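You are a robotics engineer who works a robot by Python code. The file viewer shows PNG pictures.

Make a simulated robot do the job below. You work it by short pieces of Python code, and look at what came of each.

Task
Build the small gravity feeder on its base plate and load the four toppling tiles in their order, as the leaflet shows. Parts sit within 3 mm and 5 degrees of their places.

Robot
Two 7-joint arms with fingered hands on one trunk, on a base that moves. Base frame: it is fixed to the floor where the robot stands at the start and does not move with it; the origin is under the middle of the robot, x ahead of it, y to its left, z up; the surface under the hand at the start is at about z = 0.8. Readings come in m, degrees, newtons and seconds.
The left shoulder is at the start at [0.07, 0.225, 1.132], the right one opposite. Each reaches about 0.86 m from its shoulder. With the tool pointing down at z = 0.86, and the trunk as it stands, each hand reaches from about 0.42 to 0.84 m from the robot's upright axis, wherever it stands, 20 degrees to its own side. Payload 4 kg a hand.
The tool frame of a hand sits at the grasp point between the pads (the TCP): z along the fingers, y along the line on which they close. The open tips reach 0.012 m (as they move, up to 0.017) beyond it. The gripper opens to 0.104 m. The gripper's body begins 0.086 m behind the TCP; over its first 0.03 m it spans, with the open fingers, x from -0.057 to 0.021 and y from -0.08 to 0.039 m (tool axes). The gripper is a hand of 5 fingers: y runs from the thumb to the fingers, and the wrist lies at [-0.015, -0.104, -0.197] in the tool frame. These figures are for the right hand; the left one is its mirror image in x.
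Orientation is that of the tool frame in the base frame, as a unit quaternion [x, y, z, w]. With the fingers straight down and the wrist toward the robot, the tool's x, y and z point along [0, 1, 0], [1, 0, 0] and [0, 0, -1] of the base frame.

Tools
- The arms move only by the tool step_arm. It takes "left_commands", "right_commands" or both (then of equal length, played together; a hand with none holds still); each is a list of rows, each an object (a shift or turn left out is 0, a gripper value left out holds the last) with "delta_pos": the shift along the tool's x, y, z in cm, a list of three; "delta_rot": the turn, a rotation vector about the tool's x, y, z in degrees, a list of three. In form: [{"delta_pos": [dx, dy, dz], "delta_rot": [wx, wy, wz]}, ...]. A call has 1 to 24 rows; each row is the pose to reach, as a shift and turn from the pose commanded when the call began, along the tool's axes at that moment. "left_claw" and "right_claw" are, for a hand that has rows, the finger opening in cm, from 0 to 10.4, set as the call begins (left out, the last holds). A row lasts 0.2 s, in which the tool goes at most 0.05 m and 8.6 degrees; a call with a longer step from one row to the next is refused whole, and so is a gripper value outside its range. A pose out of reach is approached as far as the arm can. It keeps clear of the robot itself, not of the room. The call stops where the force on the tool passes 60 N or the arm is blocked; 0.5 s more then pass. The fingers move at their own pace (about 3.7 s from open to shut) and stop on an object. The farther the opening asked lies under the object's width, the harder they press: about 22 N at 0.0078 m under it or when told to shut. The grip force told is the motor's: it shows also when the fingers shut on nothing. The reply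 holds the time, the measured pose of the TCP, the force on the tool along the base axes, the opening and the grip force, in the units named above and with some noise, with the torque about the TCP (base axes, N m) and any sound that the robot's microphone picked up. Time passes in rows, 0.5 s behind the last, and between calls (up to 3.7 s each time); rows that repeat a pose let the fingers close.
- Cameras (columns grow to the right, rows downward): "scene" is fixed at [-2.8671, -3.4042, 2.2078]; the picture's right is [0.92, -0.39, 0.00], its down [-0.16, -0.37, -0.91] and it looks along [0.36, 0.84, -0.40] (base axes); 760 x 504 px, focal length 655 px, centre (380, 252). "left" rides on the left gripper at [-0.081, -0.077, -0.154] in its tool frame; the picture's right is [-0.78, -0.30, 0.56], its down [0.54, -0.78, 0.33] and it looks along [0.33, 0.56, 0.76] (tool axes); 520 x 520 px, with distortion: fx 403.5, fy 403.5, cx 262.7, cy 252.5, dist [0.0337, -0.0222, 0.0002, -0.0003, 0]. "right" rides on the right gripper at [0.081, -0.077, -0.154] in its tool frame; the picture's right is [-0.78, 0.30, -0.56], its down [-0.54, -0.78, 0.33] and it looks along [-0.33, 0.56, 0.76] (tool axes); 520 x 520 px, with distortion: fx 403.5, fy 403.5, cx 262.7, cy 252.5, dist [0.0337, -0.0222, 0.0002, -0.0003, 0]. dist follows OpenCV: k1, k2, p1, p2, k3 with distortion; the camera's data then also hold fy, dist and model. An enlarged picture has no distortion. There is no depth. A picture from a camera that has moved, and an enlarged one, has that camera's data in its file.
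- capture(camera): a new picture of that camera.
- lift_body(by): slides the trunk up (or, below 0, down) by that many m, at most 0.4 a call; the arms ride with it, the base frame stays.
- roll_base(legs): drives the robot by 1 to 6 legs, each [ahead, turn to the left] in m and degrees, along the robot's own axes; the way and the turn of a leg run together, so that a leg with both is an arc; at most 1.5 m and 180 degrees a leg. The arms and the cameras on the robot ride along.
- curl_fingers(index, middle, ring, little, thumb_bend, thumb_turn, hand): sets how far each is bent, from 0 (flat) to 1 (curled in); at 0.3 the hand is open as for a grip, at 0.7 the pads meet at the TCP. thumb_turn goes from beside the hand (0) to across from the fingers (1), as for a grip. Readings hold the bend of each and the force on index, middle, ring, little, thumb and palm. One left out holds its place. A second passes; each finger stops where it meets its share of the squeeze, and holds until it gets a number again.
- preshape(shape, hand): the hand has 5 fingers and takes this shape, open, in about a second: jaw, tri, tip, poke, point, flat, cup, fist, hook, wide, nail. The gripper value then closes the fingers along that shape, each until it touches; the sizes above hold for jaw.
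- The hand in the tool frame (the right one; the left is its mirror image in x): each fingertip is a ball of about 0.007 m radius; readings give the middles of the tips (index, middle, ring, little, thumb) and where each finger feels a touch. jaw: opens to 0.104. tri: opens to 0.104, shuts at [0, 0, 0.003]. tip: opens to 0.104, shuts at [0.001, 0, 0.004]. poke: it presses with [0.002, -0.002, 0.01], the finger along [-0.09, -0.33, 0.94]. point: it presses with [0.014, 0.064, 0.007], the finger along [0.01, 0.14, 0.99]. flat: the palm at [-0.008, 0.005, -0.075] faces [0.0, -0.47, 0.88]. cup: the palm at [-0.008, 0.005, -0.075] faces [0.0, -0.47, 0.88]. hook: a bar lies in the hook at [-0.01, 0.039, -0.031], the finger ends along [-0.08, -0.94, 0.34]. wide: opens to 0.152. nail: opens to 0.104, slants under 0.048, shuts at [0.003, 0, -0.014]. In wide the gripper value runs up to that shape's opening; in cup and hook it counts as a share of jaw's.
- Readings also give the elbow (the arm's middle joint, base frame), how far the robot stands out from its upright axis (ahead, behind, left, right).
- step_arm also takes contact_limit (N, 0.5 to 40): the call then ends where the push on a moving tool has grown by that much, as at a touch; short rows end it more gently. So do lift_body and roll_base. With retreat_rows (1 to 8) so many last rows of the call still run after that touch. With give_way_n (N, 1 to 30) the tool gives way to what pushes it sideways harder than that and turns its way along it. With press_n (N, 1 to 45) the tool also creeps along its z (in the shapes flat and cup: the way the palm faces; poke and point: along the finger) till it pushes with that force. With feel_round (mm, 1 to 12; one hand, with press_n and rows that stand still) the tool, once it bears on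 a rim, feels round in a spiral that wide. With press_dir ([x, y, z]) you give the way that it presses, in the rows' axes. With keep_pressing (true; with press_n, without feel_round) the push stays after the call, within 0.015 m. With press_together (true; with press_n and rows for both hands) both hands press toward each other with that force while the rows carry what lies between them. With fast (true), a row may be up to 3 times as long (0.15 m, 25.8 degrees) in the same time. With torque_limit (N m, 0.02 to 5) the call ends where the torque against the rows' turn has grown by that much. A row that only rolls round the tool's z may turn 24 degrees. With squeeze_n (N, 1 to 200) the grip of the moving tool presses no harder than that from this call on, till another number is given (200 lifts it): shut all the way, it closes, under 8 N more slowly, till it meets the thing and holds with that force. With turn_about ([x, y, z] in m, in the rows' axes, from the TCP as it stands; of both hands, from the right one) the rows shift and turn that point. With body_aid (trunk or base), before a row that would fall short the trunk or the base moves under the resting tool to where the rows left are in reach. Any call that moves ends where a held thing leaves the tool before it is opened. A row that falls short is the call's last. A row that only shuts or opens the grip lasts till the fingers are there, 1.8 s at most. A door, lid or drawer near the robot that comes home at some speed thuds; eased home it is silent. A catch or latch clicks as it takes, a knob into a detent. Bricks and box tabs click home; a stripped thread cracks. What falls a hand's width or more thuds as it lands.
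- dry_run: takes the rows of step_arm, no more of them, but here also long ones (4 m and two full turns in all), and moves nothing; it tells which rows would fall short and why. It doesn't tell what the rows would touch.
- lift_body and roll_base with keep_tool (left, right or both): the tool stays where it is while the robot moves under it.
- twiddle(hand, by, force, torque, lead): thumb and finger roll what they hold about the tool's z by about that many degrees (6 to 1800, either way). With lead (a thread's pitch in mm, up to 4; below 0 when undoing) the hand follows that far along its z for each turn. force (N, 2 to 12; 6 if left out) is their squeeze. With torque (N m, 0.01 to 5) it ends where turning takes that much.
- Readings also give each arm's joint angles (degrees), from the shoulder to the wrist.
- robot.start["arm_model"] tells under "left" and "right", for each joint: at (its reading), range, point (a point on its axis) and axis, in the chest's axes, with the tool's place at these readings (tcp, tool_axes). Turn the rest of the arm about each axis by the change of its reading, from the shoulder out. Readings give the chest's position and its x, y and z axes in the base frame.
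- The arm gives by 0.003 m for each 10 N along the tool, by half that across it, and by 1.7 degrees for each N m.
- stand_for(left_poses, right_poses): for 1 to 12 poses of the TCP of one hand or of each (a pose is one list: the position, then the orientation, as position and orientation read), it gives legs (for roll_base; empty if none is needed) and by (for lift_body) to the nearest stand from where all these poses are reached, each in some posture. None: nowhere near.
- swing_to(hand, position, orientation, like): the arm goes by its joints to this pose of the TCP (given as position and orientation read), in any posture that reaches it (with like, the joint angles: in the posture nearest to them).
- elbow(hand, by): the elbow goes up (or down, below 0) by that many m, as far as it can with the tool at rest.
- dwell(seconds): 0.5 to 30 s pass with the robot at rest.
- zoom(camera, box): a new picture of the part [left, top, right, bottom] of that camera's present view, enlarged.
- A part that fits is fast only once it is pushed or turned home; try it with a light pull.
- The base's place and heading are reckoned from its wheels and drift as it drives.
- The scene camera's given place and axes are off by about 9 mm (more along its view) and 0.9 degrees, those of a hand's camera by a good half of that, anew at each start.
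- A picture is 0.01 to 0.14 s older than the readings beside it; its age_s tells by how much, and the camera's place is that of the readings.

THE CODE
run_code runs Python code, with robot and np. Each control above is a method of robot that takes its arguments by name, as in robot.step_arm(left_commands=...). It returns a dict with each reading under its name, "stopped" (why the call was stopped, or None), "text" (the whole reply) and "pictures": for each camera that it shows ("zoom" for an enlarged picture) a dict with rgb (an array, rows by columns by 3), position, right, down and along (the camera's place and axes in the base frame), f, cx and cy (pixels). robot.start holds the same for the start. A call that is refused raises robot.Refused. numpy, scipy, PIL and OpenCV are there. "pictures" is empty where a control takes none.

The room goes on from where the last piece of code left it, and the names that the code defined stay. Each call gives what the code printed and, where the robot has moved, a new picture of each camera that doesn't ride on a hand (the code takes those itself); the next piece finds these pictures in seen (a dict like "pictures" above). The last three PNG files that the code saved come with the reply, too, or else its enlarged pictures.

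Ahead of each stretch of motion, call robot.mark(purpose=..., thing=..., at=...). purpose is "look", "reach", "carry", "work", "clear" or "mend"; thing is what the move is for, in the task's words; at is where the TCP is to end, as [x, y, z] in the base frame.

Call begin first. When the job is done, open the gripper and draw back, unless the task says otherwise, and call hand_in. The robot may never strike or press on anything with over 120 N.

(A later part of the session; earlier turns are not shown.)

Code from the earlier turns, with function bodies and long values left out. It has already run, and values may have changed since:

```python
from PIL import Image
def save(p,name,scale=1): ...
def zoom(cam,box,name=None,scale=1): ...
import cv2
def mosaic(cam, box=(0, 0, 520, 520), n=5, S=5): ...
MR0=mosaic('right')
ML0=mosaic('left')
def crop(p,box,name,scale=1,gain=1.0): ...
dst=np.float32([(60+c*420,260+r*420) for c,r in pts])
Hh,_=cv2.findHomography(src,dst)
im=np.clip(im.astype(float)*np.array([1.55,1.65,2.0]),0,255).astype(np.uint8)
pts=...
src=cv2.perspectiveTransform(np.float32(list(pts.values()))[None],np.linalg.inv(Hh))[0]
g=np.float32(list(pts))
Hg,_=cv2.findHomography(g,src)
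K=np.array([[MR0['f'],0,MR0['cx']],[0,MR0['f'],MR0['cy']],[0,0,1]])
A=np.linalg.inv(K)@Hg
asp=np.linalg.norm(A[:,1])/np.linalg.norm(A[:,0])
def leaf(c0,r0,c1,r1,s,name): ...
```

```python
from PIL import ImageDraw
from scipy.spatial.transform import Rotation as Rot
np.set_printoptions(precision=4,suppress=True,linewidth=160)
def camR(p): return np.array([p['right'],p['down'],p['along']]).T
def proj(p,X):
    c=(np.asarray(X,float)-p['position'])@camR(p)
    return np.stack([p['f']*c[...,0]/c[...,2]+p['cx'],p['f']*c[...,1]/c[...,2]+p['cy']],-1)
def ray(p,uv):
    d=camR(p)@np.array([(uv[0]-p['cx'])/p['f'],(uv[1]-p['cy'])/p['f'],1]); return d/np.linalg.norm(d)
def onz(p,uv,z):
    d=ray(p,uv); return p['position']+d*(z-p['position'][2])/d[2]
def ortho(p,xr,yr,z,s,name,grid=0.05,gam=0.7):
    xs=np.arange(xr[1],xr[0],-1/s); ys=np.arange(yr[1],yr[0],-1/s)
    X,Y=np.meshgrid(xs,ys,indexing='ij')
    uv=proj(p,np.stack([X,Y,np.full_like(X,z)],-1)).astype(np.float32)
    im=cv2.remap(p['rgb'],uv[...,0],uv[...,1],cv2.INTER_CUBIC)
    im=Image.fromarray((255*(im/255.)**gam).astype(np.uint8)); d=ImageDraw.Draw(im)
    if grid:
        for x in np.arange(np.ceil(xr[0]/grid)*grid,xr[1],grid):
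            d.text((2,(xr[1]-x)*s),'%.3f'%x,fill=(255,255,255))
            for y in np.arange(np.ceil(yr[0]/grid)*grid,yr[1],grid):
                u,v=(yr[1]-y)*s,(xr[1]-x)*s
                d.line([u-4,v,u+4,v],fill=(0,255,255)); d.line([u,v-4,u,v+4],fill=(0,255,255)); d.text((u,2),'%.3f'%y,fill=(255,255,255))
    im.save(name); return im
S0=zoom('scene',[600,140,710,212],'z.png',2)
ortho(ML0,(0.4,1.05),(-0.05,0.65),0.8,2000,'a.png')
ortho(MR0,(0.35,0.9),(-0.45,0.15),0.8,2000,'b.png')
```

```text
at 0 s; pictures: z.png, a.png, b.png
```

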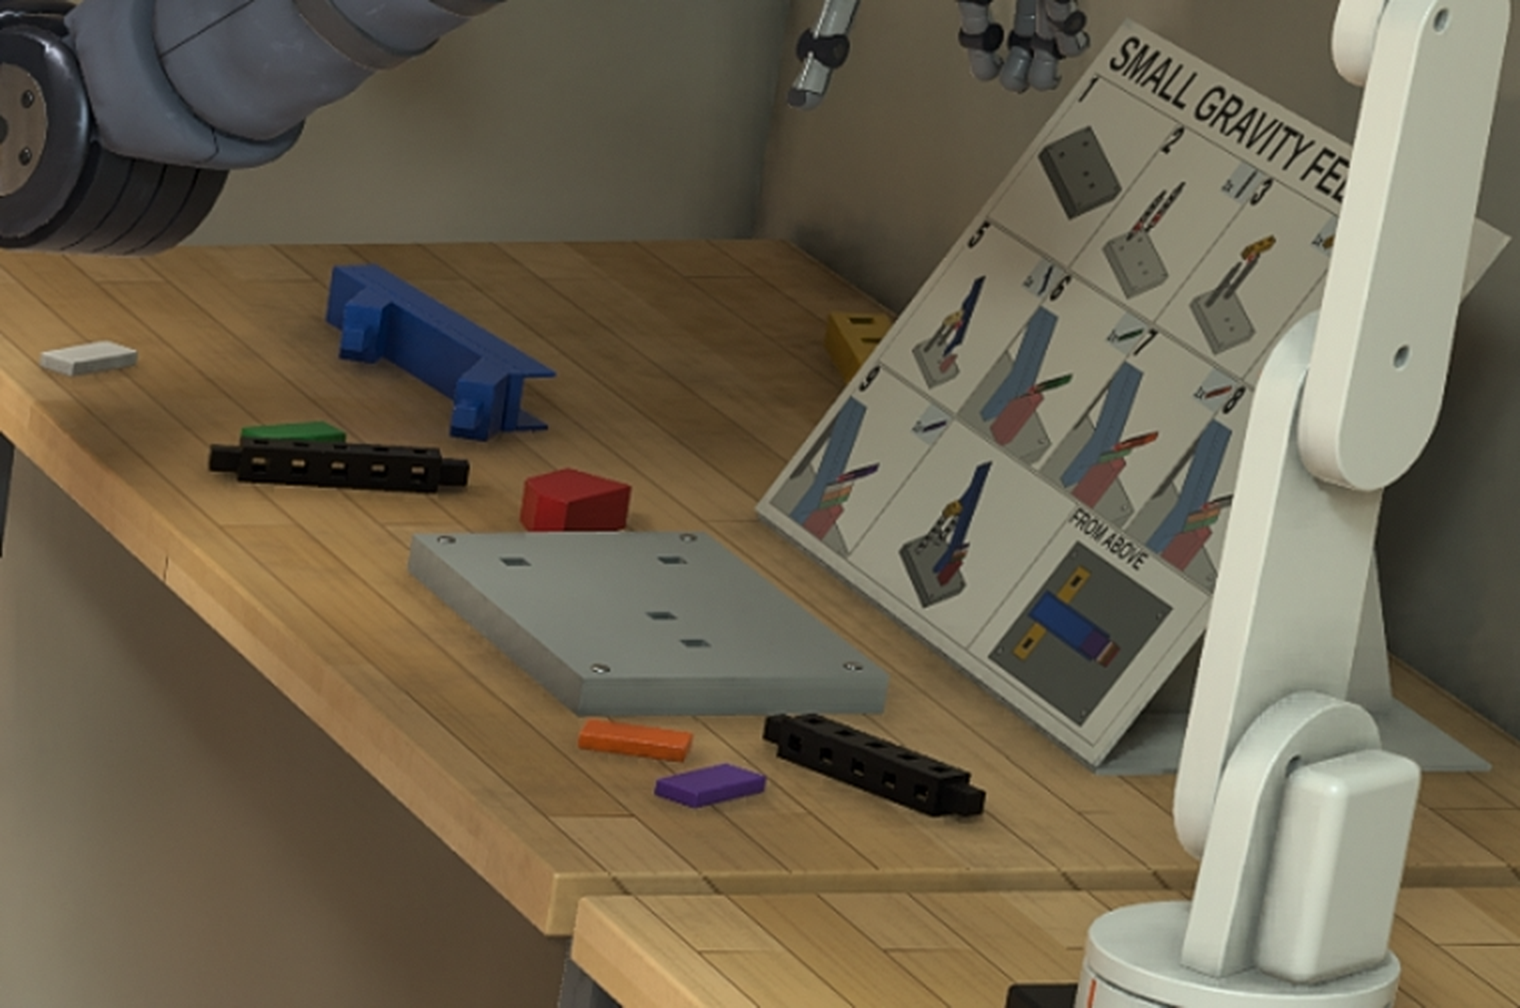

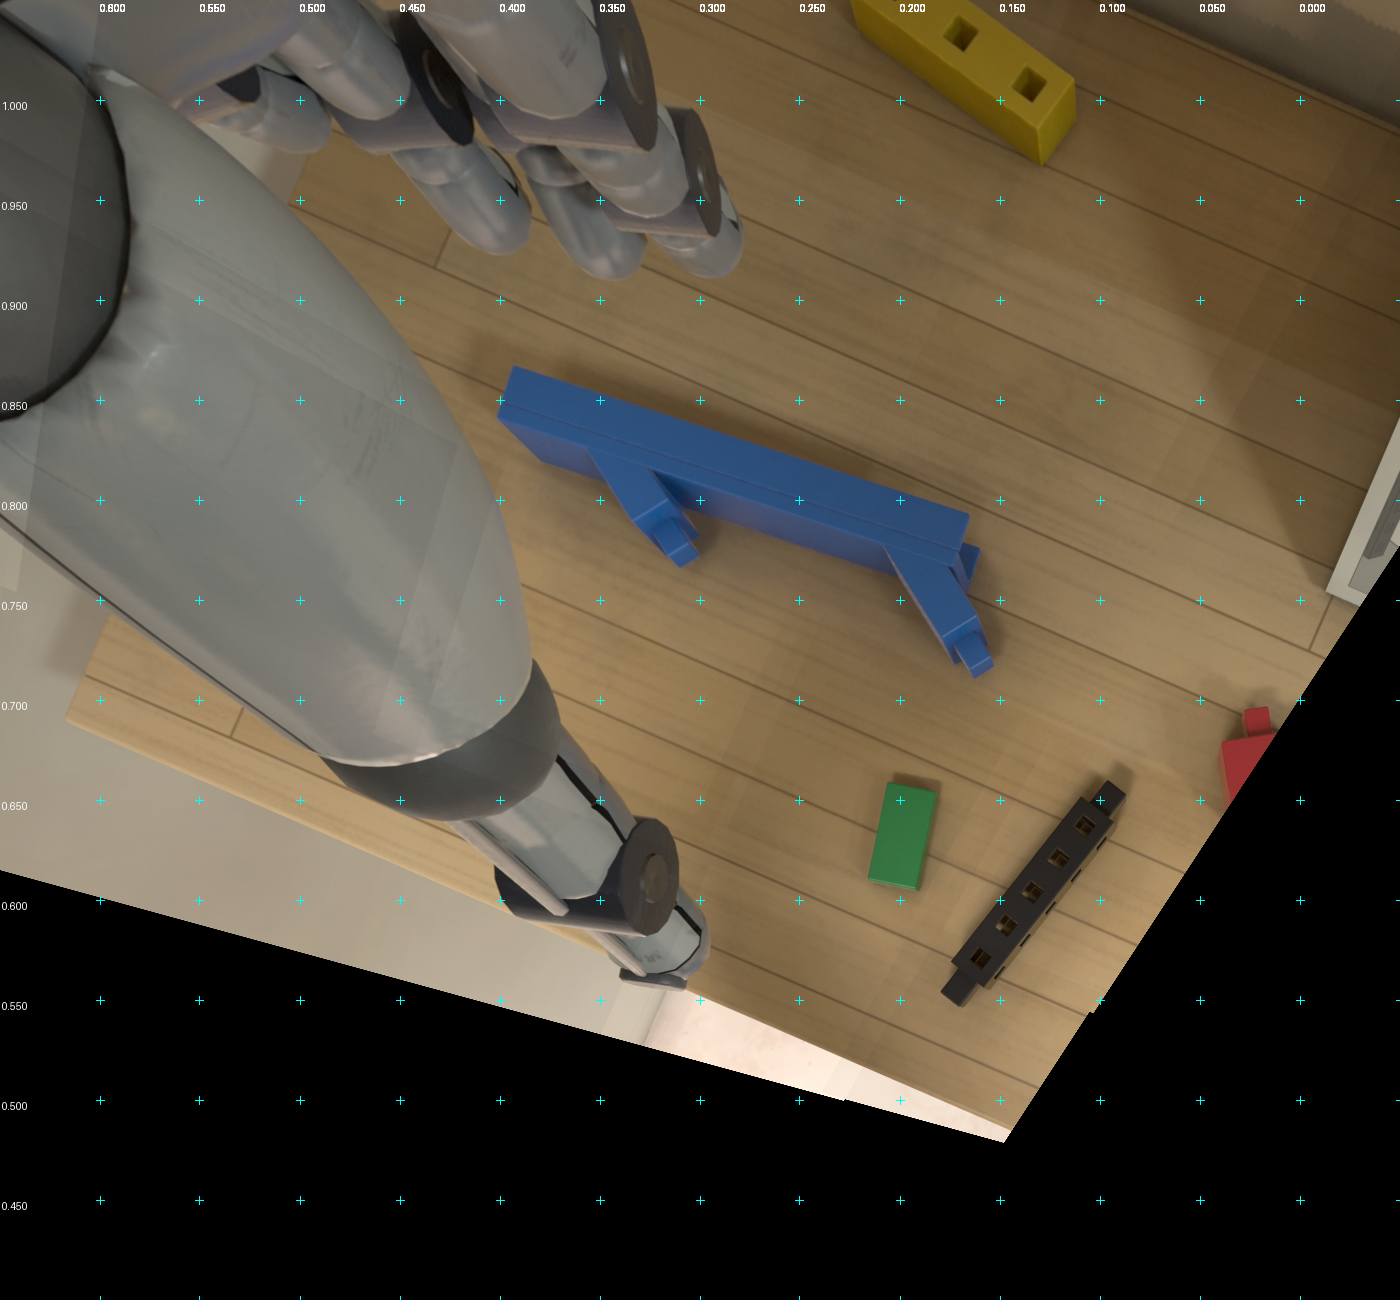

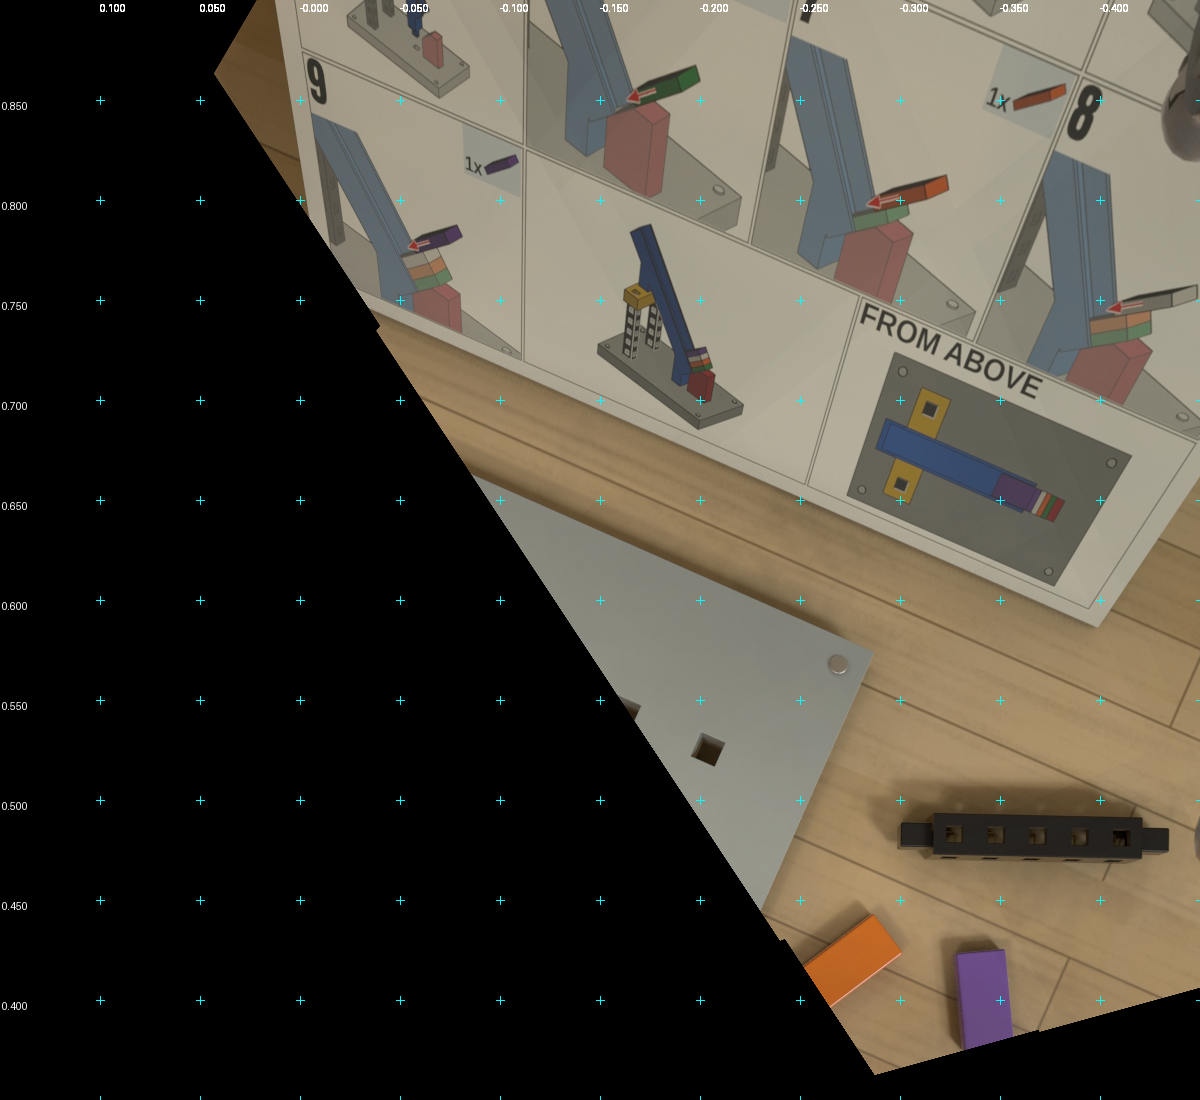

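```python
S1=zoom('scene',[612,152,657,182],'z.png',2)
a=zoom('left',[305,230,395,320],None); crop(a,(0,0,520,520),'a.png',2,1.5)
b=zoom('right',[78,360,198,480],None); crop(b,(0,0,520,520),'b.png',2,1.8)
P=[robot.capture(camera='right') for i in range(6)]
print(P[0].keys())
for p in P: print(p['pictures']['right']['position'],p['pictures']['right']['along'])
print([m for m in dir(robot) if not m.startswith('_')])
```

```text
dict_keys(['stopped', 'text', 'taken', 'pictures'])
[ 0.415  -0.2204  1.2849] [ 0.5552 -0.3337 -0.7618]
[ 0.415  -0.2204  1.2849] [ 0.5552 -0.3337 -0.7618]
[ 0.415  -0.2204  1.2849] [ 0.5552 -0.3337 -0.7618]
[ 0.415  -0.2204  1.2849] [ 0.5552 -0.3337 -0.7618]
[ 0.415  -0.2204  1.2849] [ 0.5552 -0.3337 -0.7618]
[ 0.415  -0.2204  1.2849] [ 0.5552 -0.3337 -0.7618]
['Refused', 'start']
at 0 s; pictures: z.png, a.png, b.png
```

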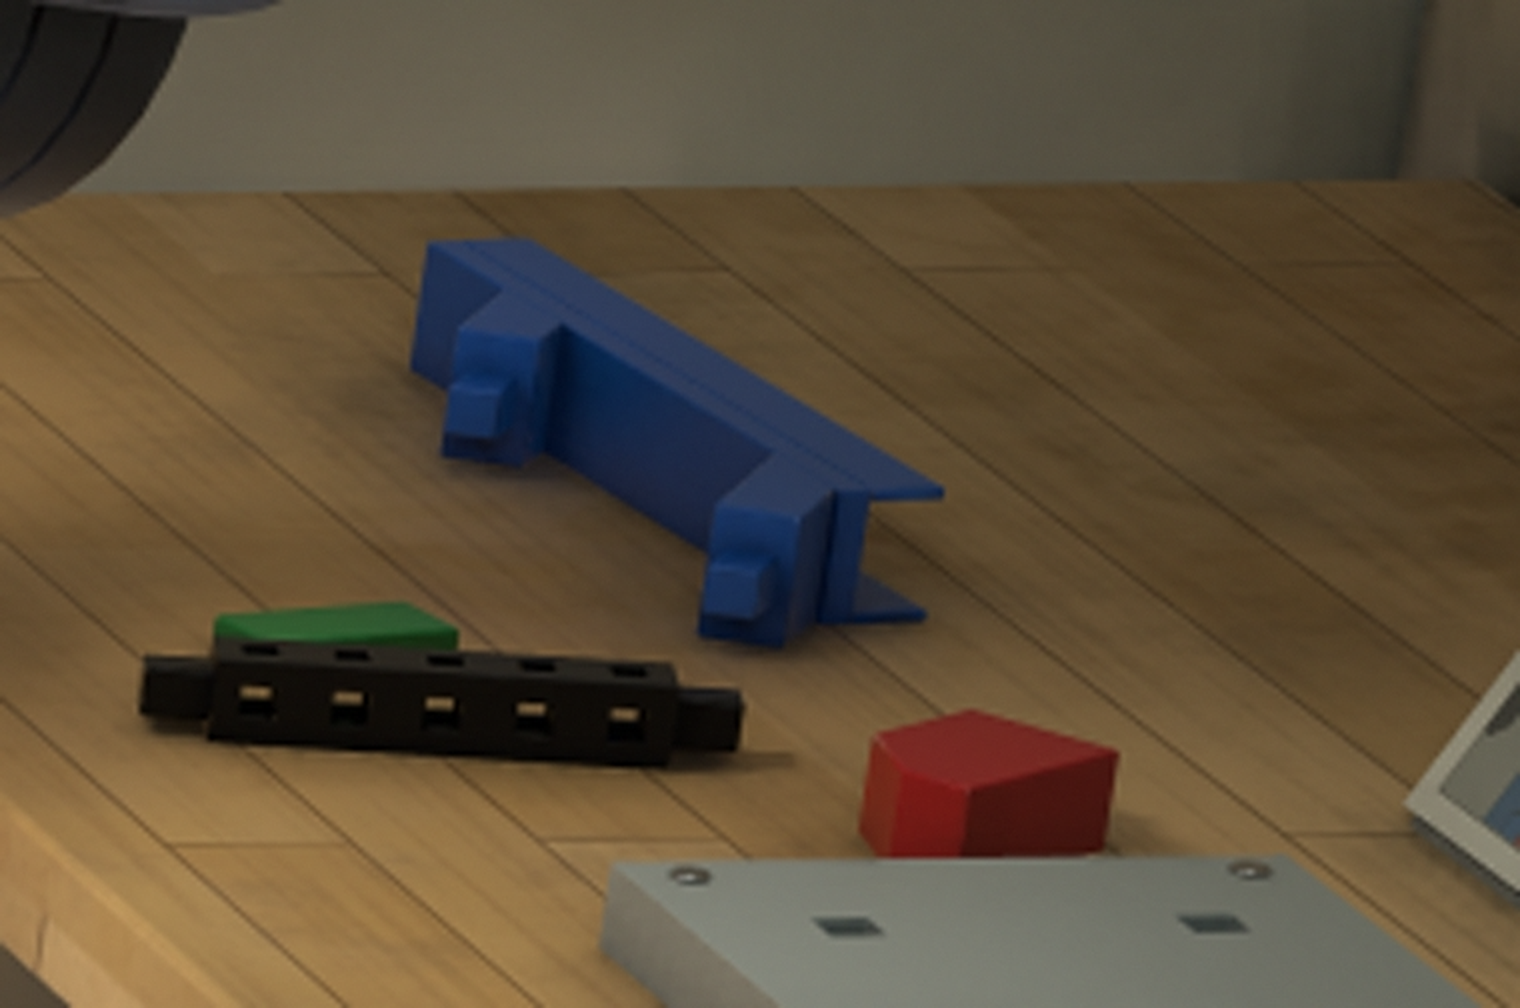

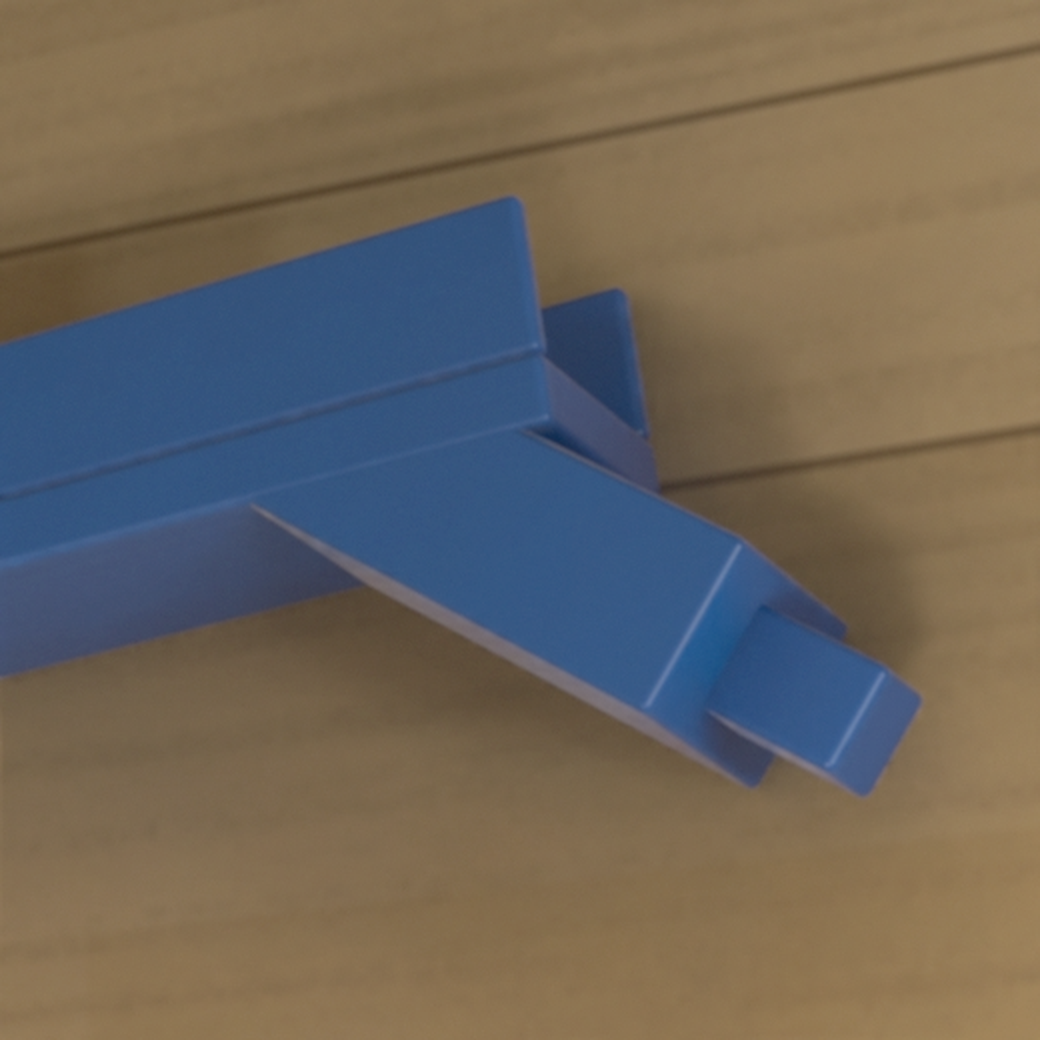

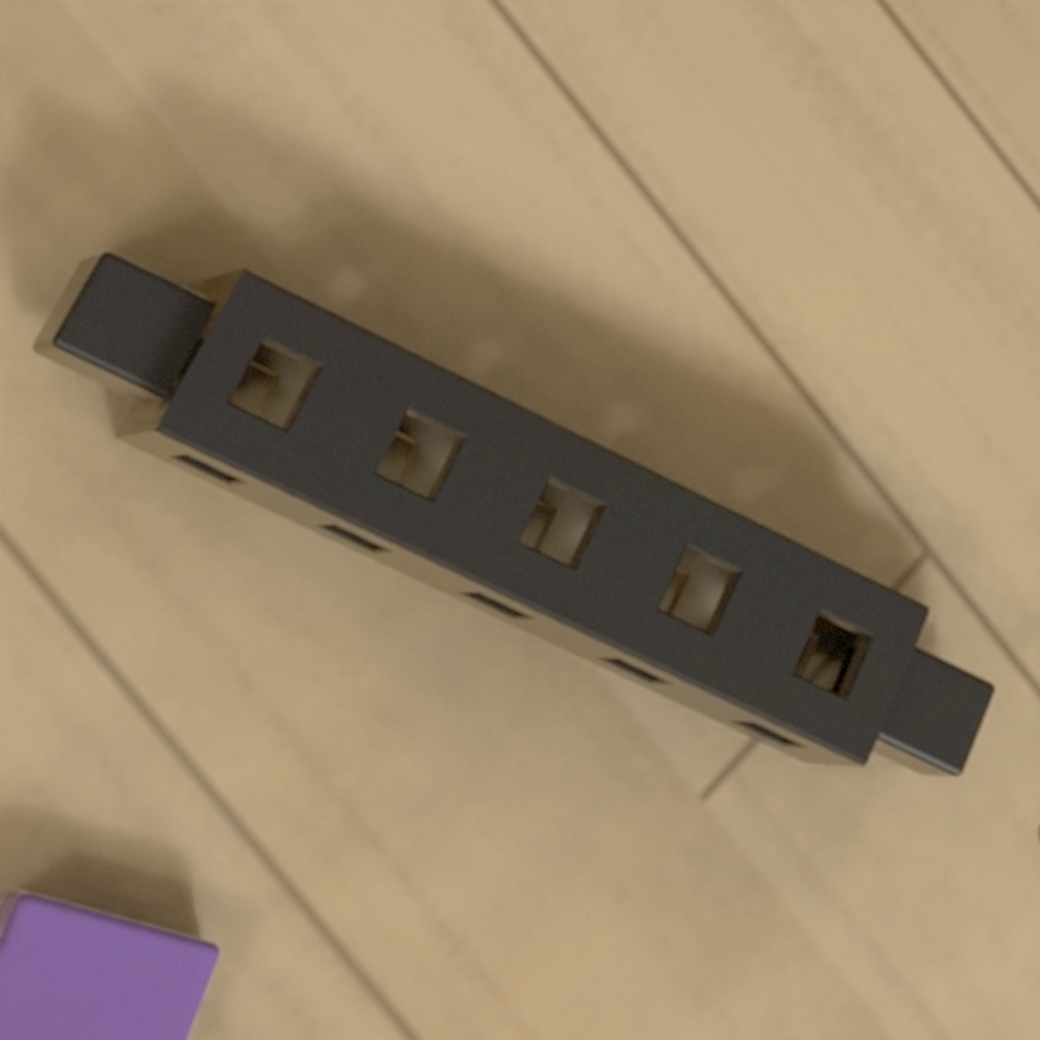

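```python
from scipy.optimize import least_squares
AM=robot.start['arm_model']
def fk(hand,q,chest=np.array([0,0,1.1303]),Rc=np.eye(3),full=False):
    m=AM[hand]; R=np.eye(3); t=np.zeros(3); pts=[]; axs=[]
    for i in range(7):
        a=np.array(m['axis'][i]); a=a/np.linalg.norm(a); p=np.array(m['point'][i])
        pts.append(R@p+t); axs.append(R@a)
        th=np.radians(q[i]-m['at'][i]); Kx=np.array([[0,-a[2],a[1]],[a[2],0,-a[0]],[-a[1],a[0],0]])
        Ri=np.eye(3)+np.sin(th)*Kx+(1-np.cos(th))*Kx@Kx
        t=t+R@(p-Ri@p); R=R@Ri
    P=chest+Rc@(R@np.array(m['tcp'])+t); Rt=Rc@R@np.array(m['tool_axes']).T
    if full: return P,Rt,chest+np.array(pts)@Rc.T,np.array(axs)@Rc.T
    return P,Rt
def ik(hand,P,Rt,q0,chest=np.array([0,0,1.1303]),Rc=np.eye(3),it=60,null=0.0):
    lim=np.array(AM[hand]['range']); q=np.clip(np.array(q0,float),lim[:,0],lim[:,1]); mid=lim.mean(1); half=(lim[:,1]-lim[:,0])/2
    for k in range(it):
        p,R,pts,axs=fk(hand,q,chest,Rc,True)
        e=np.r_[P-p,0.25*Rot.from_matrix(Rt@R.T).as_rotvec()]
        if np.linalg.norm(e)<1e-4 and (null==0 or k>it-15): break
        J=np.r_[np.cross(axs,p-pts).T,0.25*axs.T]
        free=np.ones(7,bool)
        for _ in range(3):
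            Jf=J*free; Ji=Jf.T@np.linalg.inv(Jf@Jf.T+1e-4*np.eye(6)); dq=Ji@e
            if null and k<it-15: dq+=((np.eye(7)-Ji@Jf)@(-null*((q-mid)/half)**5*free))
            dq=np.degrees(dq); dq*=min(1,20/max(1e-9,np.abs(dq).max()))
            bad=((q+dq<lim[:,0])&(q<=lim[:,0]+1e-6))|((q+dq>lim[:,1])&(q>=lim[:,1]-1e-6))
            if not (bad&free).any(): break
            free&=~bad
        q=np.clip(q+dq*free,lim[:,0],lim[:,1])
    return q,np.linalg.norm(e)
TH=np.radians(-23.3)
def Rz(a): return Rot.from_euler('z',a,degrees=True).as_matrix()
def Ry(a): return Rot.from_euler('y',a,degrees=True).as_matrix()
def Rx(a): return Rot.from_euler('x',a,degrees=True).as_matrix()
B=Rz(-23.3)   # bench (u,v,z) -> base
R0=np.array([[0,1,0],[1,0,0],[0,0,-1.]]).T
def tool(head,lean=0,pitch=0):
    # head: heading of tool y in base; lean: turn about tool y ; pitch: about tool x
    return Rz(head)@R0@Ry(lean)@Rx(pitch)
print(tool(0,30)) 
# leaflet plane
A=np.linalg.inv(K)@Hg; Aw=camR(MR0)@A
c=cv2.perspectiveTransform(np.float32([[[1424,1563]]]),np.linalg.inv(Hh))[0]
gc=cv2.perspectiveTransform(c[None],np.linalg.inv(Hg))[0,0]; print(gc)
d=Aw@np.r_[gc,1]; s=(0.803-MR0['position'][2])/d[2]
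for g_ in [gc,(-0.08,gc[1]),(-0.08,-0.45),(4.08,-0.45)]:
    print(B.T@(MR0['position']+s*Aw@np.r_[g_,1]))
# scene-based positions
for n,uv,z in [('hole4',(694,643),.818),('hole3',(660,616),.818),('near',(514,562),.818),('far',(672,560),.818),('white',(90,351),.808),('green',(294,428),.808),('orange',(637,730),.808),('purple',(710,779),.808),('redA',(568,469),.824),('redB',(631,486),.824),('toy',(1240,950),.86)]:
    X=onz(S0,np.array(uv)/2,z); print(n,X,B.T@X)
for h in ['left','right']:
    print(fk(h,[0,0,0,0,0,0,0],full=True))
```

```text
[[ 0.     1.     0.   ]
 [ 0.866  0.     0.5  ]
 [ 0.5    0.    -0.866]]
[4.0738 3.0732]
[ 0.695  -0.1338  0.803 ]
[0.698  0.2882 0.8022]
[0.8571 0.2883 1.0693]
[ 0.8541 -0.1342  1.0701]
hole4 [ 0.4808 -0.2064  0.818 ] [0.5232 0.0006 0.818 ]
hole3 [ 0.4969 -0.1666  0.818 ] [0.5223 0.0435 0.818 ]
near [ 0.4937 -0.0697  0.818 ] [0.481  0.1313 0.818 ]
far [ 0.5695 -0.0982  0.818 ] [0.5619 0.1351 0.818 ]
white [0.5777 0.3408 0.808 ] [0.3958 0.5416 0.808 ]
green [0.579 0.183 0.808] [0.4594 0.3971 0.808 ]
orange [ 0.3807 -0.2764  0.808 ] [ 0.459  -0.1033  0.808 ]
purple [ 0.3596 -0.3461  0.808 ] [ 0.4672 -0.1756  0.808 ]
redA [0.6192 0.0288 0.824 ] [0.5573 0.2714 0.824 ]
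redB [ 0.6275 -0.007   0.824 ] [0.5791 0.2418 0.824 ]
toy [ 0.2833 -0.7251  0.86  ] [ 0.547  -0.5539  0.86  ]
(array([0.0346, 0.21  , 0.2701]), array([[-0.0001,  0.7988, -0.6016],
       [ 1.    ,  0.    , -0.0002],
       [-0.0001, -0.6016, -0.7988]]), array([[0.0698, 0.1551, 1.1304],
       [0.0698, 0.2251, 1.1304],
       [0.0698, 0.2251, 1.0314],
       [0.0899, 0.225 , 0.8004],
       [0.0698, 0.2251, 0.7012],
       [0.0699, 0.225 , 0.4904],
       [0.07  , 0.225 , 0.4355]]), array([[ 0.    , -1.    ,  0.0001],
       [ 1.    ,  0.    ,  0.0002],
       [-0.0002,  0.0002,  1.    ],
       [ 0.0001, -1.    ,  0.0001],
       [-0.0003,  0.0002,  1.    ],
       [ 0.0002, -1.    ,  0.0001],
       [-0.0002,  0.0001,  1.    ]]))
(array([ 0.0346, -0.21  ,  0.2699]), array([[ 0.    ,  0.7987, -0.6017],
       [ 1.    , -0.0001, -0.0001],
       [-0.0001, -0.6017, -0.7987]]), array([[ 0.0698, -0.1549,  1.1304],
       [ 0.0698, -0.2249,  1.1304],
       [ 0.0698, -0.2249,  1.0313],
       [ 0.0898, -0.2249,  0.8004],
       [ 0.0698, -0.225 ,  0.7011],
       [ 0.0698, -0.225 ,  0.4903],
       [ 0.0698, -0.225 ,  0.4353]]), array([[ 0.    , -1.    ,  0.0001],
       [-1.    , -0.    , -0.0002],
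       [ 0.0002, -0.0001, -1.    ],
       [ 0.    , -1.    ,  0.0001],
       [ 0.0002, -0.0002, -1.    ],
       [-0.    , -1.    ,  0.0001],
       [ 0.0002, -0.0001, -1.    ]]))
at 0 s; pictures: none, as the robot has not moved
```

```python
rng=np.random.default_rng(0)
def bb(u,v,z): return B@np.array([u,v,z])
def best_ik(hand,P,R,chest=np.array([0,0,1.1303]),Rc=np.eye(3),n=10):
    lim=np.array(AM[hand]['range']); out=[]
    for k in range(n):
        q0=lim[:,0]+(lim[:,1]-lim[:,0])*rng.uniform(.15,.85,7) if k else AM[hand]['at']
        q,e=ik(hand,P,R,q0,chest,Rc,it=50,null=0.3)
        if e<1e-3:
            m=np.minimum(q-lim[:,0],lim[:,1]-q).min(); out.append((round(m),q.round(),fk(hand,q,chest,Rc,True)[2][3].round(2)))
    out.sort(key=lambda x:-x[0]); return out
def show(name,hand,P,R,**k):
    o=best_ik(hand,P,R,**k); print(name,hand,len(o),o[0] if o else None)
for cz in [1.13,1.28]:
    ch=np.array([0,0,cz]); print(cz)
    show('pickB','right',np.array([.48,-.335,.812]),tool(-1,-20),chest=ch)
    show('placeB far','right',bb(.6,.15,.893),tool(-23.3,70),chest=ch)
    show('placeB near','right',bb(.52,.15,.893),tool(-23.3,70),chest=ch)
    show('pickA 52','left',np.array([.62,.118,.812]),tool(52,20),chest=ch)
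    show('pickA -128','left',np.array([.58,.148,.812]),tool(-128,20),chest=ch)
    show('pickA r','right',np.array([.58,.148,.812]),tool(52,-20),chest=ch)
    show('placeA near -23','left',bb(.52,.15,.893),tool(-23.3,-70),chest=ch)
    show('placeA near 67','left',bb(.52,.15,.893),tool(66.7,-70),chest=ch)
    show('bar','left',bb(.56,.15,.93),tool(-113.3,0),chest=ch)
    show('red pick','left',bb(.593,.275,.812),tool(-81,45),chest=ch)
    show('red place','left',bb(.555,.018,.838),tool(-113.3,-45),chest=ch)
    show('red pick','right',bb(.593,.275,.812),tool(99,-45),chest=ch)
    show('red place','right',bb(.555,.018,.838),tool(66.7,45),chest=ch)
    show('tile place','right',bb(.555,.018,.875),tool(-23.3,-10),chest=ch)
    show('tile place','left',bb(.555,.018,.875),tool(-23.3,-10),chest=ch)
```

```text
1.13
pickB right 6 (20, array([  8.,   9.,   6., 124.,  -6., -93., -12.]), array([ 0.13, -0.28,  0.81]))
placeB far right 6 (37, array([ 13.,  14., -10., 107.,  35., -45.,  62.]), array([ 0.16, -0.3 ,  0.82]))
placeB near right 6 (23, array([ 11.,  32., -30., 121.,  13., -39., 100.]), array([ 0.14, -0.39,  0.85]))
pickA 52 left 8 (19, array([  88.,    2., -115.,   55., -109.,   96.,  -79.]), array([0.4 , 0.22, 1.11]))
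pickA -128 left 6 (48, array([ 79.,  37., -94.,  69., -52.,  67.,  64.]), array([0.34, 0.41, 1.08]))
pickA r right 4 (22, array([ 69.,  -1., -85.,  75.,  35., -63.,  25.]), array([ 0.38, -0.2 ,  1.01]))
placeA near -23 left 7 (48, array([ 42.,  25., -51.,  88.,  98., -39.,  25.]), array([0.28, 0.35, 0.91]))
placeA near 67 left 7 (11, array([ 13., -12., -52., 100., -63., -80., 135.]), array([0.15, 0.14, 0.82]))
bar left 6 (25, array([ 89.,   2., -89.,  48., -57.,  77., 109.]), array([0.4 , 0.22, 1.13]))
red pick left 8 (49, array([ 58.,  26., -73.,  88.,  35., -39., -26.]), array([0.33, 0.35, 0.97]))
red place left 0 None
red pick right 6 (48, array([ 73.,  25., -94.,  80.,  73., -21., -56.]), array([ 0.36, -0.35,  1.04]))
red place right 4 (20, array([ 57.,  36., -54.,  56., 116., -95., -37.]), array([ 0.31, -0.41,  0.99]))
tile place right 7 (7, array([  24.,  -11.,   -8.,  116.,  -35., -108.,    9.]), array([ 0.22, -0.16,  0.84]))
tile place left 5 (20, array([ 72.,  -3., -80.,  82.,  42., -72.,  65.]), array([0.38, 0.19, 1.03]))
1.28
pickB right 3 (38, array([ -0.,  32., -18., 106.,  -2., -68.,  23.]), array([ 0.09, -0.4 ,  1.  ]))
placeB far right 8 (41, array([ 43.,  42., -82.,  85., 123.,  22.,  18.]), array([ 0.25, -0.43,  1.09]))
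placeB near right 9 (45, array([  4.,  28., -35.,  99.,  -4., -14., 108.]), array([ 0.11, -0.37,  0.99]))
pickA 52 left 6 (12, array([ 58., -11., -65.,  21.,  11., -87.,  85.]), array([0.34, 0.14, 1.12]))
pickA -128 left 6 (46, array([ 59.,  26., -82.,  48., -62.,  67.,  50.]), array([0.33, 0.35, 1.13]))
pickA r right 7 (15, array([ 48.,  -8., -75.,  55.,  16., -48.,  15.]), array([ 0.31, -0.16,  1.07]))
placeA near -23 left 9 (44, array([  60.,   23., -103.,   64.,   14.,   28.,  126.]), array([0.34, 0.33, 1.12]))
placeA near 67 left 5 (14, array([  9.,  -9., -53.,  78., 110.,  70., -19.]), array([0.13, 0.16, 0.96]))
bar left 6 (20, array([ 72.,  -3., -80.,  37., -73.,  73.,  98.]), array([0.38, 0.19, 1.18]))
red pick left 6 (42, array([ 52.,  19., -86.,  67.,  18., -18., -11.]), array([0.32, 0.31, 1.09]))
red place left 0 None
red pick right 7 (38, array([ 53.,  15., -83.,  57.,  96., -16., -99.]), array([ 0.33, -0.29,  1.09]))
red place right 4 (8, array([ 55.,  13., -11.,  10.,  63., -99., -70.]), array([ 0.35, -0.3 ,  1.11]))
tile place right 8 (25, array([ 11.,   3., -17., 105., -24., -90.,  32.]), array([ 0.15, -0.24,  0.96]))
tile place left 7 (18, array([ 56.,  -5., -84.,  70.,  28., -58.,  63.]), array([0.34, 0.18, 1.1 ]))
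at 0 s; pictures: none, as the robot has not moved
```

```python
from scipy.spatial.transform import Slerp, RotationSpline
from scipy.interpolate import CubicSpline, PchipInterpolator
ST=dict(robot.start); LOG=[]
def upd(r):
    for k,v in r.items():
        if k!='pictures': ST[k]=v
    LOG.append({k:v for k,v in r.items() if k!='pictures'}); return r
def pose(h): return np.array(ST[h+'_position'],float),Rot.from_quat(ST[h+'_orientation']).as_matrix()
def rep(r,hands=('left','right')):
    print('t',r.get('t'),'stopped:',r.get('stopped'))
    for l in r['text'].split('\n'):
        if not l.startswith(('left_','right_','t:','trunk','stands','chest axes')): print(' ',l)
    for h in hands:
        for k in ['position','force','wrist_torque','width','grip_force','finger forces','joint angles','elbow']:
            print('  ',h,k,r.get(h+'_'+k),end=';')
        print()
VIEWS=[]
def snap(h,tag,n=5,S=4):
    p=mosaic(h,n=n,S=S); p['hand']=h; p['tag']=tag; p['P'],p['R']=pose(h); p['tips']=np.array(ST[h+'_fingertips']); p['stand']=STAND
    VIEWS.append(p); return p
STAND=0
for h,m in (('left',ML0),('right',MR0)):
    m['hand']=h; m['tag']='start'; m['P'],m['R']=pose(h); m['tips']=np.array(ST[h+'_fingertips']); m['stand']=0; VIEWS.append(m)
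def view(p,name,size=1040,gam=0.7):
    im=Image.fromarray((255*(p['rgb']/255.)**gam).astype(np.uint8)).resize((size,size),Image.LANCZOS); im.save(name)
robot.mark(purpose='reach',thing='the two black posts',at=[0.48,-0.34,0.815])
r=upd(robot.lift_body(by=0.12)); print(r['text'])
L1=snap('left','up'); R1=snap('right','up')
view(L1,'l.png'); view(R1,'r.png')
```

```text
t: 2.0
left_position: [0.606, 0.1604, 1.2285]
left_orientation: [0.706, 0.708, -0.001, -0.001]
left_force: [1.0, -0.3, -1.3]
left_wrist_torque: [-0.01, 0.02, 0.01]
left_width: 0.1037
left_grip_force: 0.1
left_shape: jaw
left_bend: [0.3, 0.3, 0.3, 0.3, 0.3, 0.97]
left_finger forces: [0.0, 0.1, 0.0, 0.0, 0.0, 0.0]
left_fingertips: [[-0.0059, 0.0584, 0.0027], [0.0109, 0.0593, 0.004], [0.0286, 0.06, -0.0002], [0.0425, 0.0566, -0.0186], [0.0001, -0.0593, 0.0018]]
left_joint angles: [74.7, 20.1, -31.8, 93.7, 37.6, -115.1, 34.7]
left_elbow: [0.3773, 0.3286, 1.185]
right_position: [0.4908, -0.3026, 1.2501]
right_orientation: [0.706, 0.708, -0.001, -0.001]
right_force: [-0.7, 0.9, 0.6]
right_wrist_torque: [-0.04, -0.04, 0.0]
right_width: 0.1039
right_grip_force: 0.1
right_shape: jaw
right_bend: [0.3, 0.3, 0.3, 0.3, 0.3, 0.97]
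right_finger forces: [0.1, 0.0, 0.0, 0.1, 0.0, 0.0]
right_fingertips: [[0.0061, 0.0574, 0.0032], [-0.0107, 0.0586, 0.0035], [-0.028, 0.059, 0.0003], [-0.043, 0.0574, -0.019], [0.0002, -0.0597, 0.0021]]
right_joint angles: [-9.3, 127.8, 26.0, 114.0, 105.2, -56.8, 42.6]
right_elbow: [0.1222, -0.4779, 1.4544]
trunk travel left (down, up): [-0.747, 0.193]
robot x, y, heading: [-0.0017, 0.0005, 0.2]
stands out: [0.682, 0.27, 0.404, 0.562]
chest position: [0.0021, -0.0007, 1.2512]
chest axes: [[1.0, 0.0, -0.0005], [0.0, 1.0, 0.0001], [0.0005, -0.0001, 1.0]]
at 2 s; pictures: scene, l.png, r.png
```

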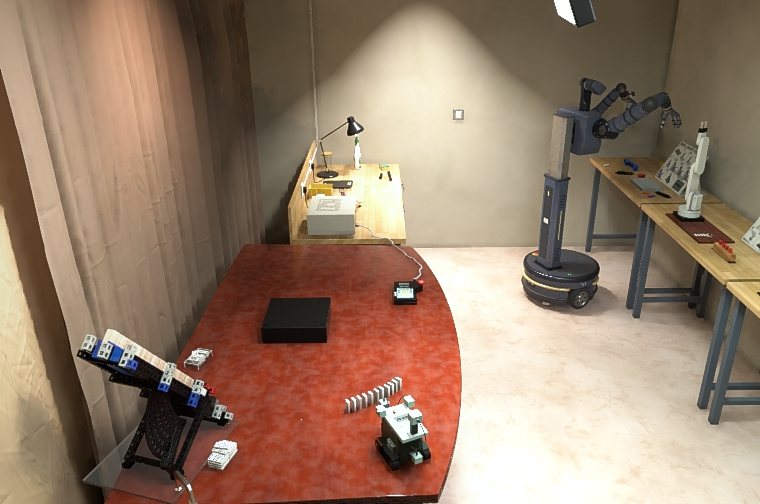

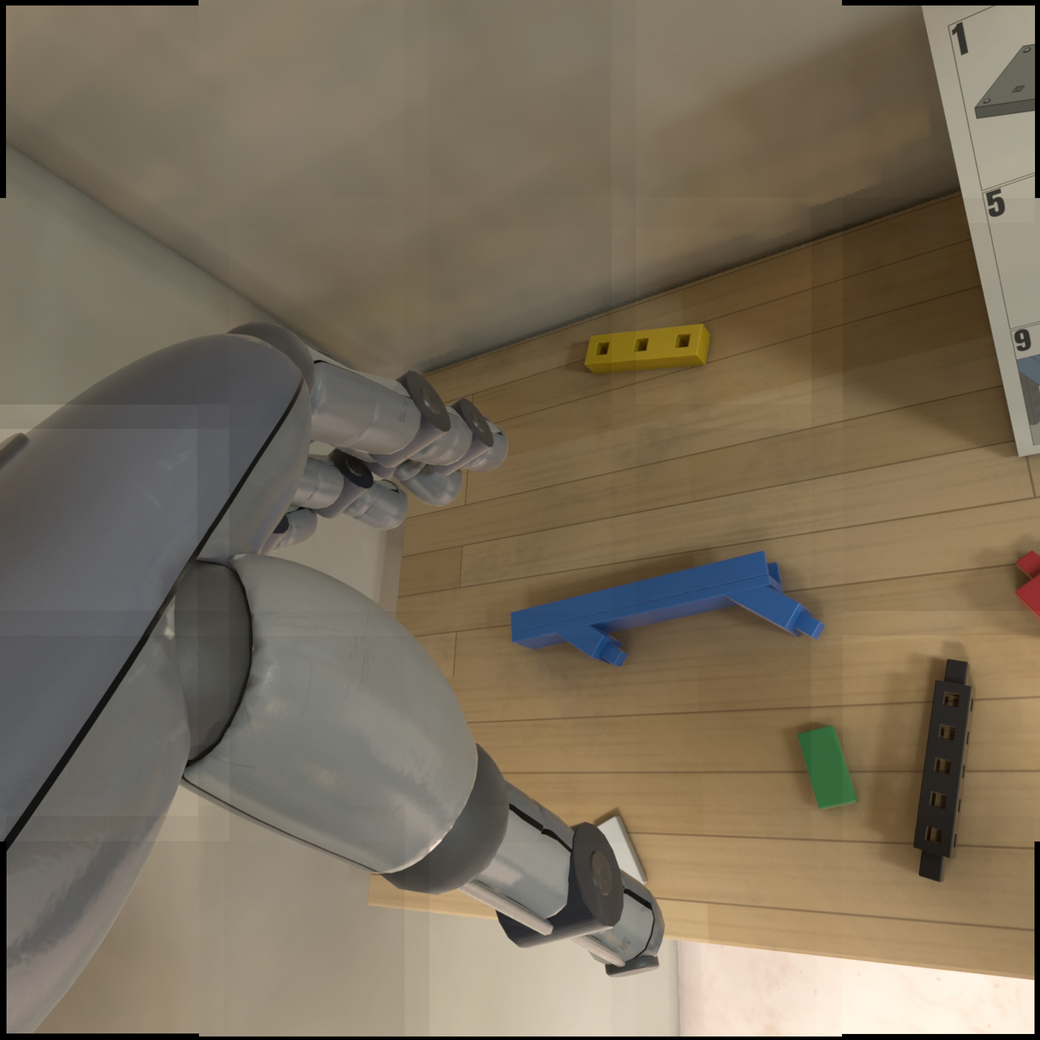

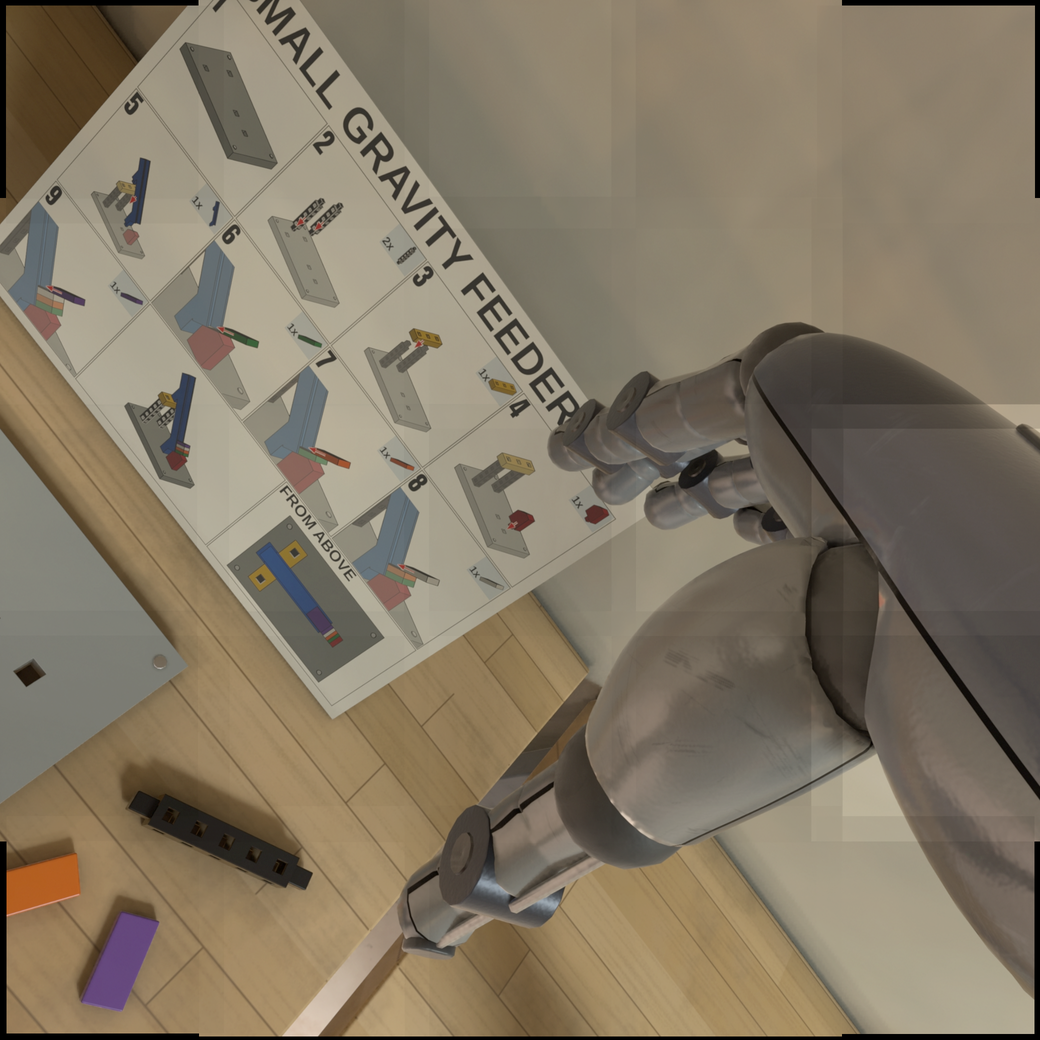

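```python
CMD={h:pose(h) for h in ('left','right')}
def curve(P0,R0_,wps):
    Ps=[P0]+[np.array(w[0],float) for w in wps]; Rs=[R0_]+[w[1] for w in wps]
    s=[0]
    for i in range(1,len(Ps)):
        s.append(s[-1]+max(np.linalg.norm(Ps[i]-Ps[i-1])/0.05,np.degrees(Rot.from_matrix(Rs[i]@Rs[i-1].T).magnitude())/8.6,1e-3)**0.75)
    s=np.array(s); u=np.linspace(0,s[-1],400)
    P=PchipInterpolator(s,np.array(Ps))(u)
    Q=Rot.from_matrix(np.array(Rs)).as_quat()
    for i in range(1,len(Q)):
        if Q[i]@Q[i-1]<0: Q[i]*=-1
    Qi=PchipInterpolator(s,Q)(u)
    return P,Rot.from_quat(Qi)
def plan(paths,v=0.04,w=7.5,n=None):
    cs={}; N=1
    for h,wps in paths.items():
        P,R=curve(*CMD[h],wps)
        d=np.maximum(np.linalg.norm(np.diff(P,axis=0),axis=1)/v,np.degrees((R[1:]*R[:-1].inv()).magnitude())/w)+1e-9
        c=np.r_[0,np.cumsum(d)]; cs[h]=(P,R,c); N=max(N,int(np.ceil(c[-1]+(2 if c[-1]>1.5 else 0.5))))
    if n: N=n
    k=np.arange(1,N+1); wt=np.minimum(np.minimum(k,N+1-k)/3,1); f=np.cumsum(wt)/wt.sum()
    out={}
    for h,(P,R,c) in cs.items():
        idx=np.clip(np.interp(f*c[-1],c,np.arange(400)),0,399)
        out[h]=list(zip(np.array([np.interp(idx,np.arange(400),P[:,j]) for j in range(3)]).T,Slerp(np.arange(400),R)(idx).as_matrix()))
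    return out
def rows(h,seq):
    P0,R0_=CMD[h]
    return [{'delta_pos':(100*R0_.T@(P-P0)).tolist(),'delta_rot':Rot.from_matrix(R0_.T@R).as_rotvec(degrees=True).tolist()} for P,R in seq]
def dry(paths,**k):
    pl=plan(paths,**k)
    if len(next(iter(pl.values())))>24: pl=plan(paths,n=24)
    r=robot.dry_run(**{h+'_commands':rows(h,s) for h,s in pl.items()}); print(len(next(iter(pl.values()))),'rows:',r['text']); return r
def play(pl,quiet=False,**kw):
    N=len(next(iter(pl.values()))); nc=int(np.ceil(N/24)); cuts=np.linspace(0,N,nc+1).round().astype(int)
    for a,b in zip(cuts[:-1],cuts[1:]):
        r=upd(robot.step_arm(**{h+'_commands':rows(h,s[a:b]) for h,s in pl.items()},**kw))
        bad=False
        for h,s in pl.items():
            P,R=pose(h); e=P-s[b-1][0]; er=Rot.from_matrix(R@s[b-1][1].T).as_rotvec(degrees=True)
            if not quiet: print(h,'err mm',(e*1000).round(1),'deg',er.round(2))
            if r['stopped'] or 'press_n' in kw or 'give_way_n' in kw or np.linalg.norm(e)>0.006 or np.linalg.norm(er)>3: CMD[h]=(P,R); bad=True
            else: CMD[h]=s[b-1]
        if bad: break
    if not quiet: rep(r,pl.keys())
    return r
def go(paths,v=0.04,w=7.5,n=None,**kw): return play(plan(paths,v,w,n),**kw)
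def hold(h,n=1,**kw): return play({h:[CMD[h]]*n},**kw)
def tri_pts(obs):
    A_=np.zeros((3,3)); b_=np.zeros(3)
    for p,uv in obs:
        d=ray(p,uv); M=np.eye(3)-np.outer(d,d); A_+=M; b_+=M@p['position']
    return np.linalg.solve(A_,b_)
for uv in [(951,699),(942,766),(933,833)]: print(onz(L1,np.array(uv)*2,0.82))
for uv in [(171,816),(227,842),(280,866)]: print(onz(R1,np.array(uv)*2,0.82))
dry({'right':[(np.array([.48,-.342,.875]),tool(-1,-15))]})
dry({'left':[(np.array([.618,.12,.875]),tool(52,15)),(np.array([.618,.12,.815]),tool(52,15))]})
dry({'left':[(np.array([.587,.145,.875]),tool(-128,15)),(np.array([.587,.145,.815]),tool(-128,15))]})
crop(R1,(820,760,1260,1200),'a.png',2,1.4)
```

```text
[0.6338 0.1061 0.82  ]
[0.6021 0.1313 0.82  ]
[0.5715 0.1556 0.82  ]
[ 0.4805 -0.3224  0.82  ]
[ 0.4798 -0.3625  0.82  ]
[ 0.4795 -0.4022  0.82  ]
12 rows: every row is in reach
right fingertips at the last pose, as now bent (base frame): [[0.539, -0.337, 0.872], [0.539, -0.354, 0.875], [0.539, -0.369, 0.883], [0.537, -0.379, 0.906], [0.421, -0.34, 0.874]]
13 rows: every row is in reach
left fingertips at the last pose, as now bent (base frame): [[0.658, 0.162, 0.811], [0.645, 0.173, 0.814], [0.634, 0.183, 0.822], [0.624, 0.187, 0.845], [0.581, 0.073, 0.813]]
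23 rows: every row is in reach
left fingertips at the last pose, as now bent (base frame): [[0.547, 0.102, 0.81], [0.56, 0.091, 0.814], [0.571, 0.081, 0.822], [0.58, 0.077, 0.844], [0.624, 0.191, 0.813]]
at 2 s; pictures: scene, a.png
```

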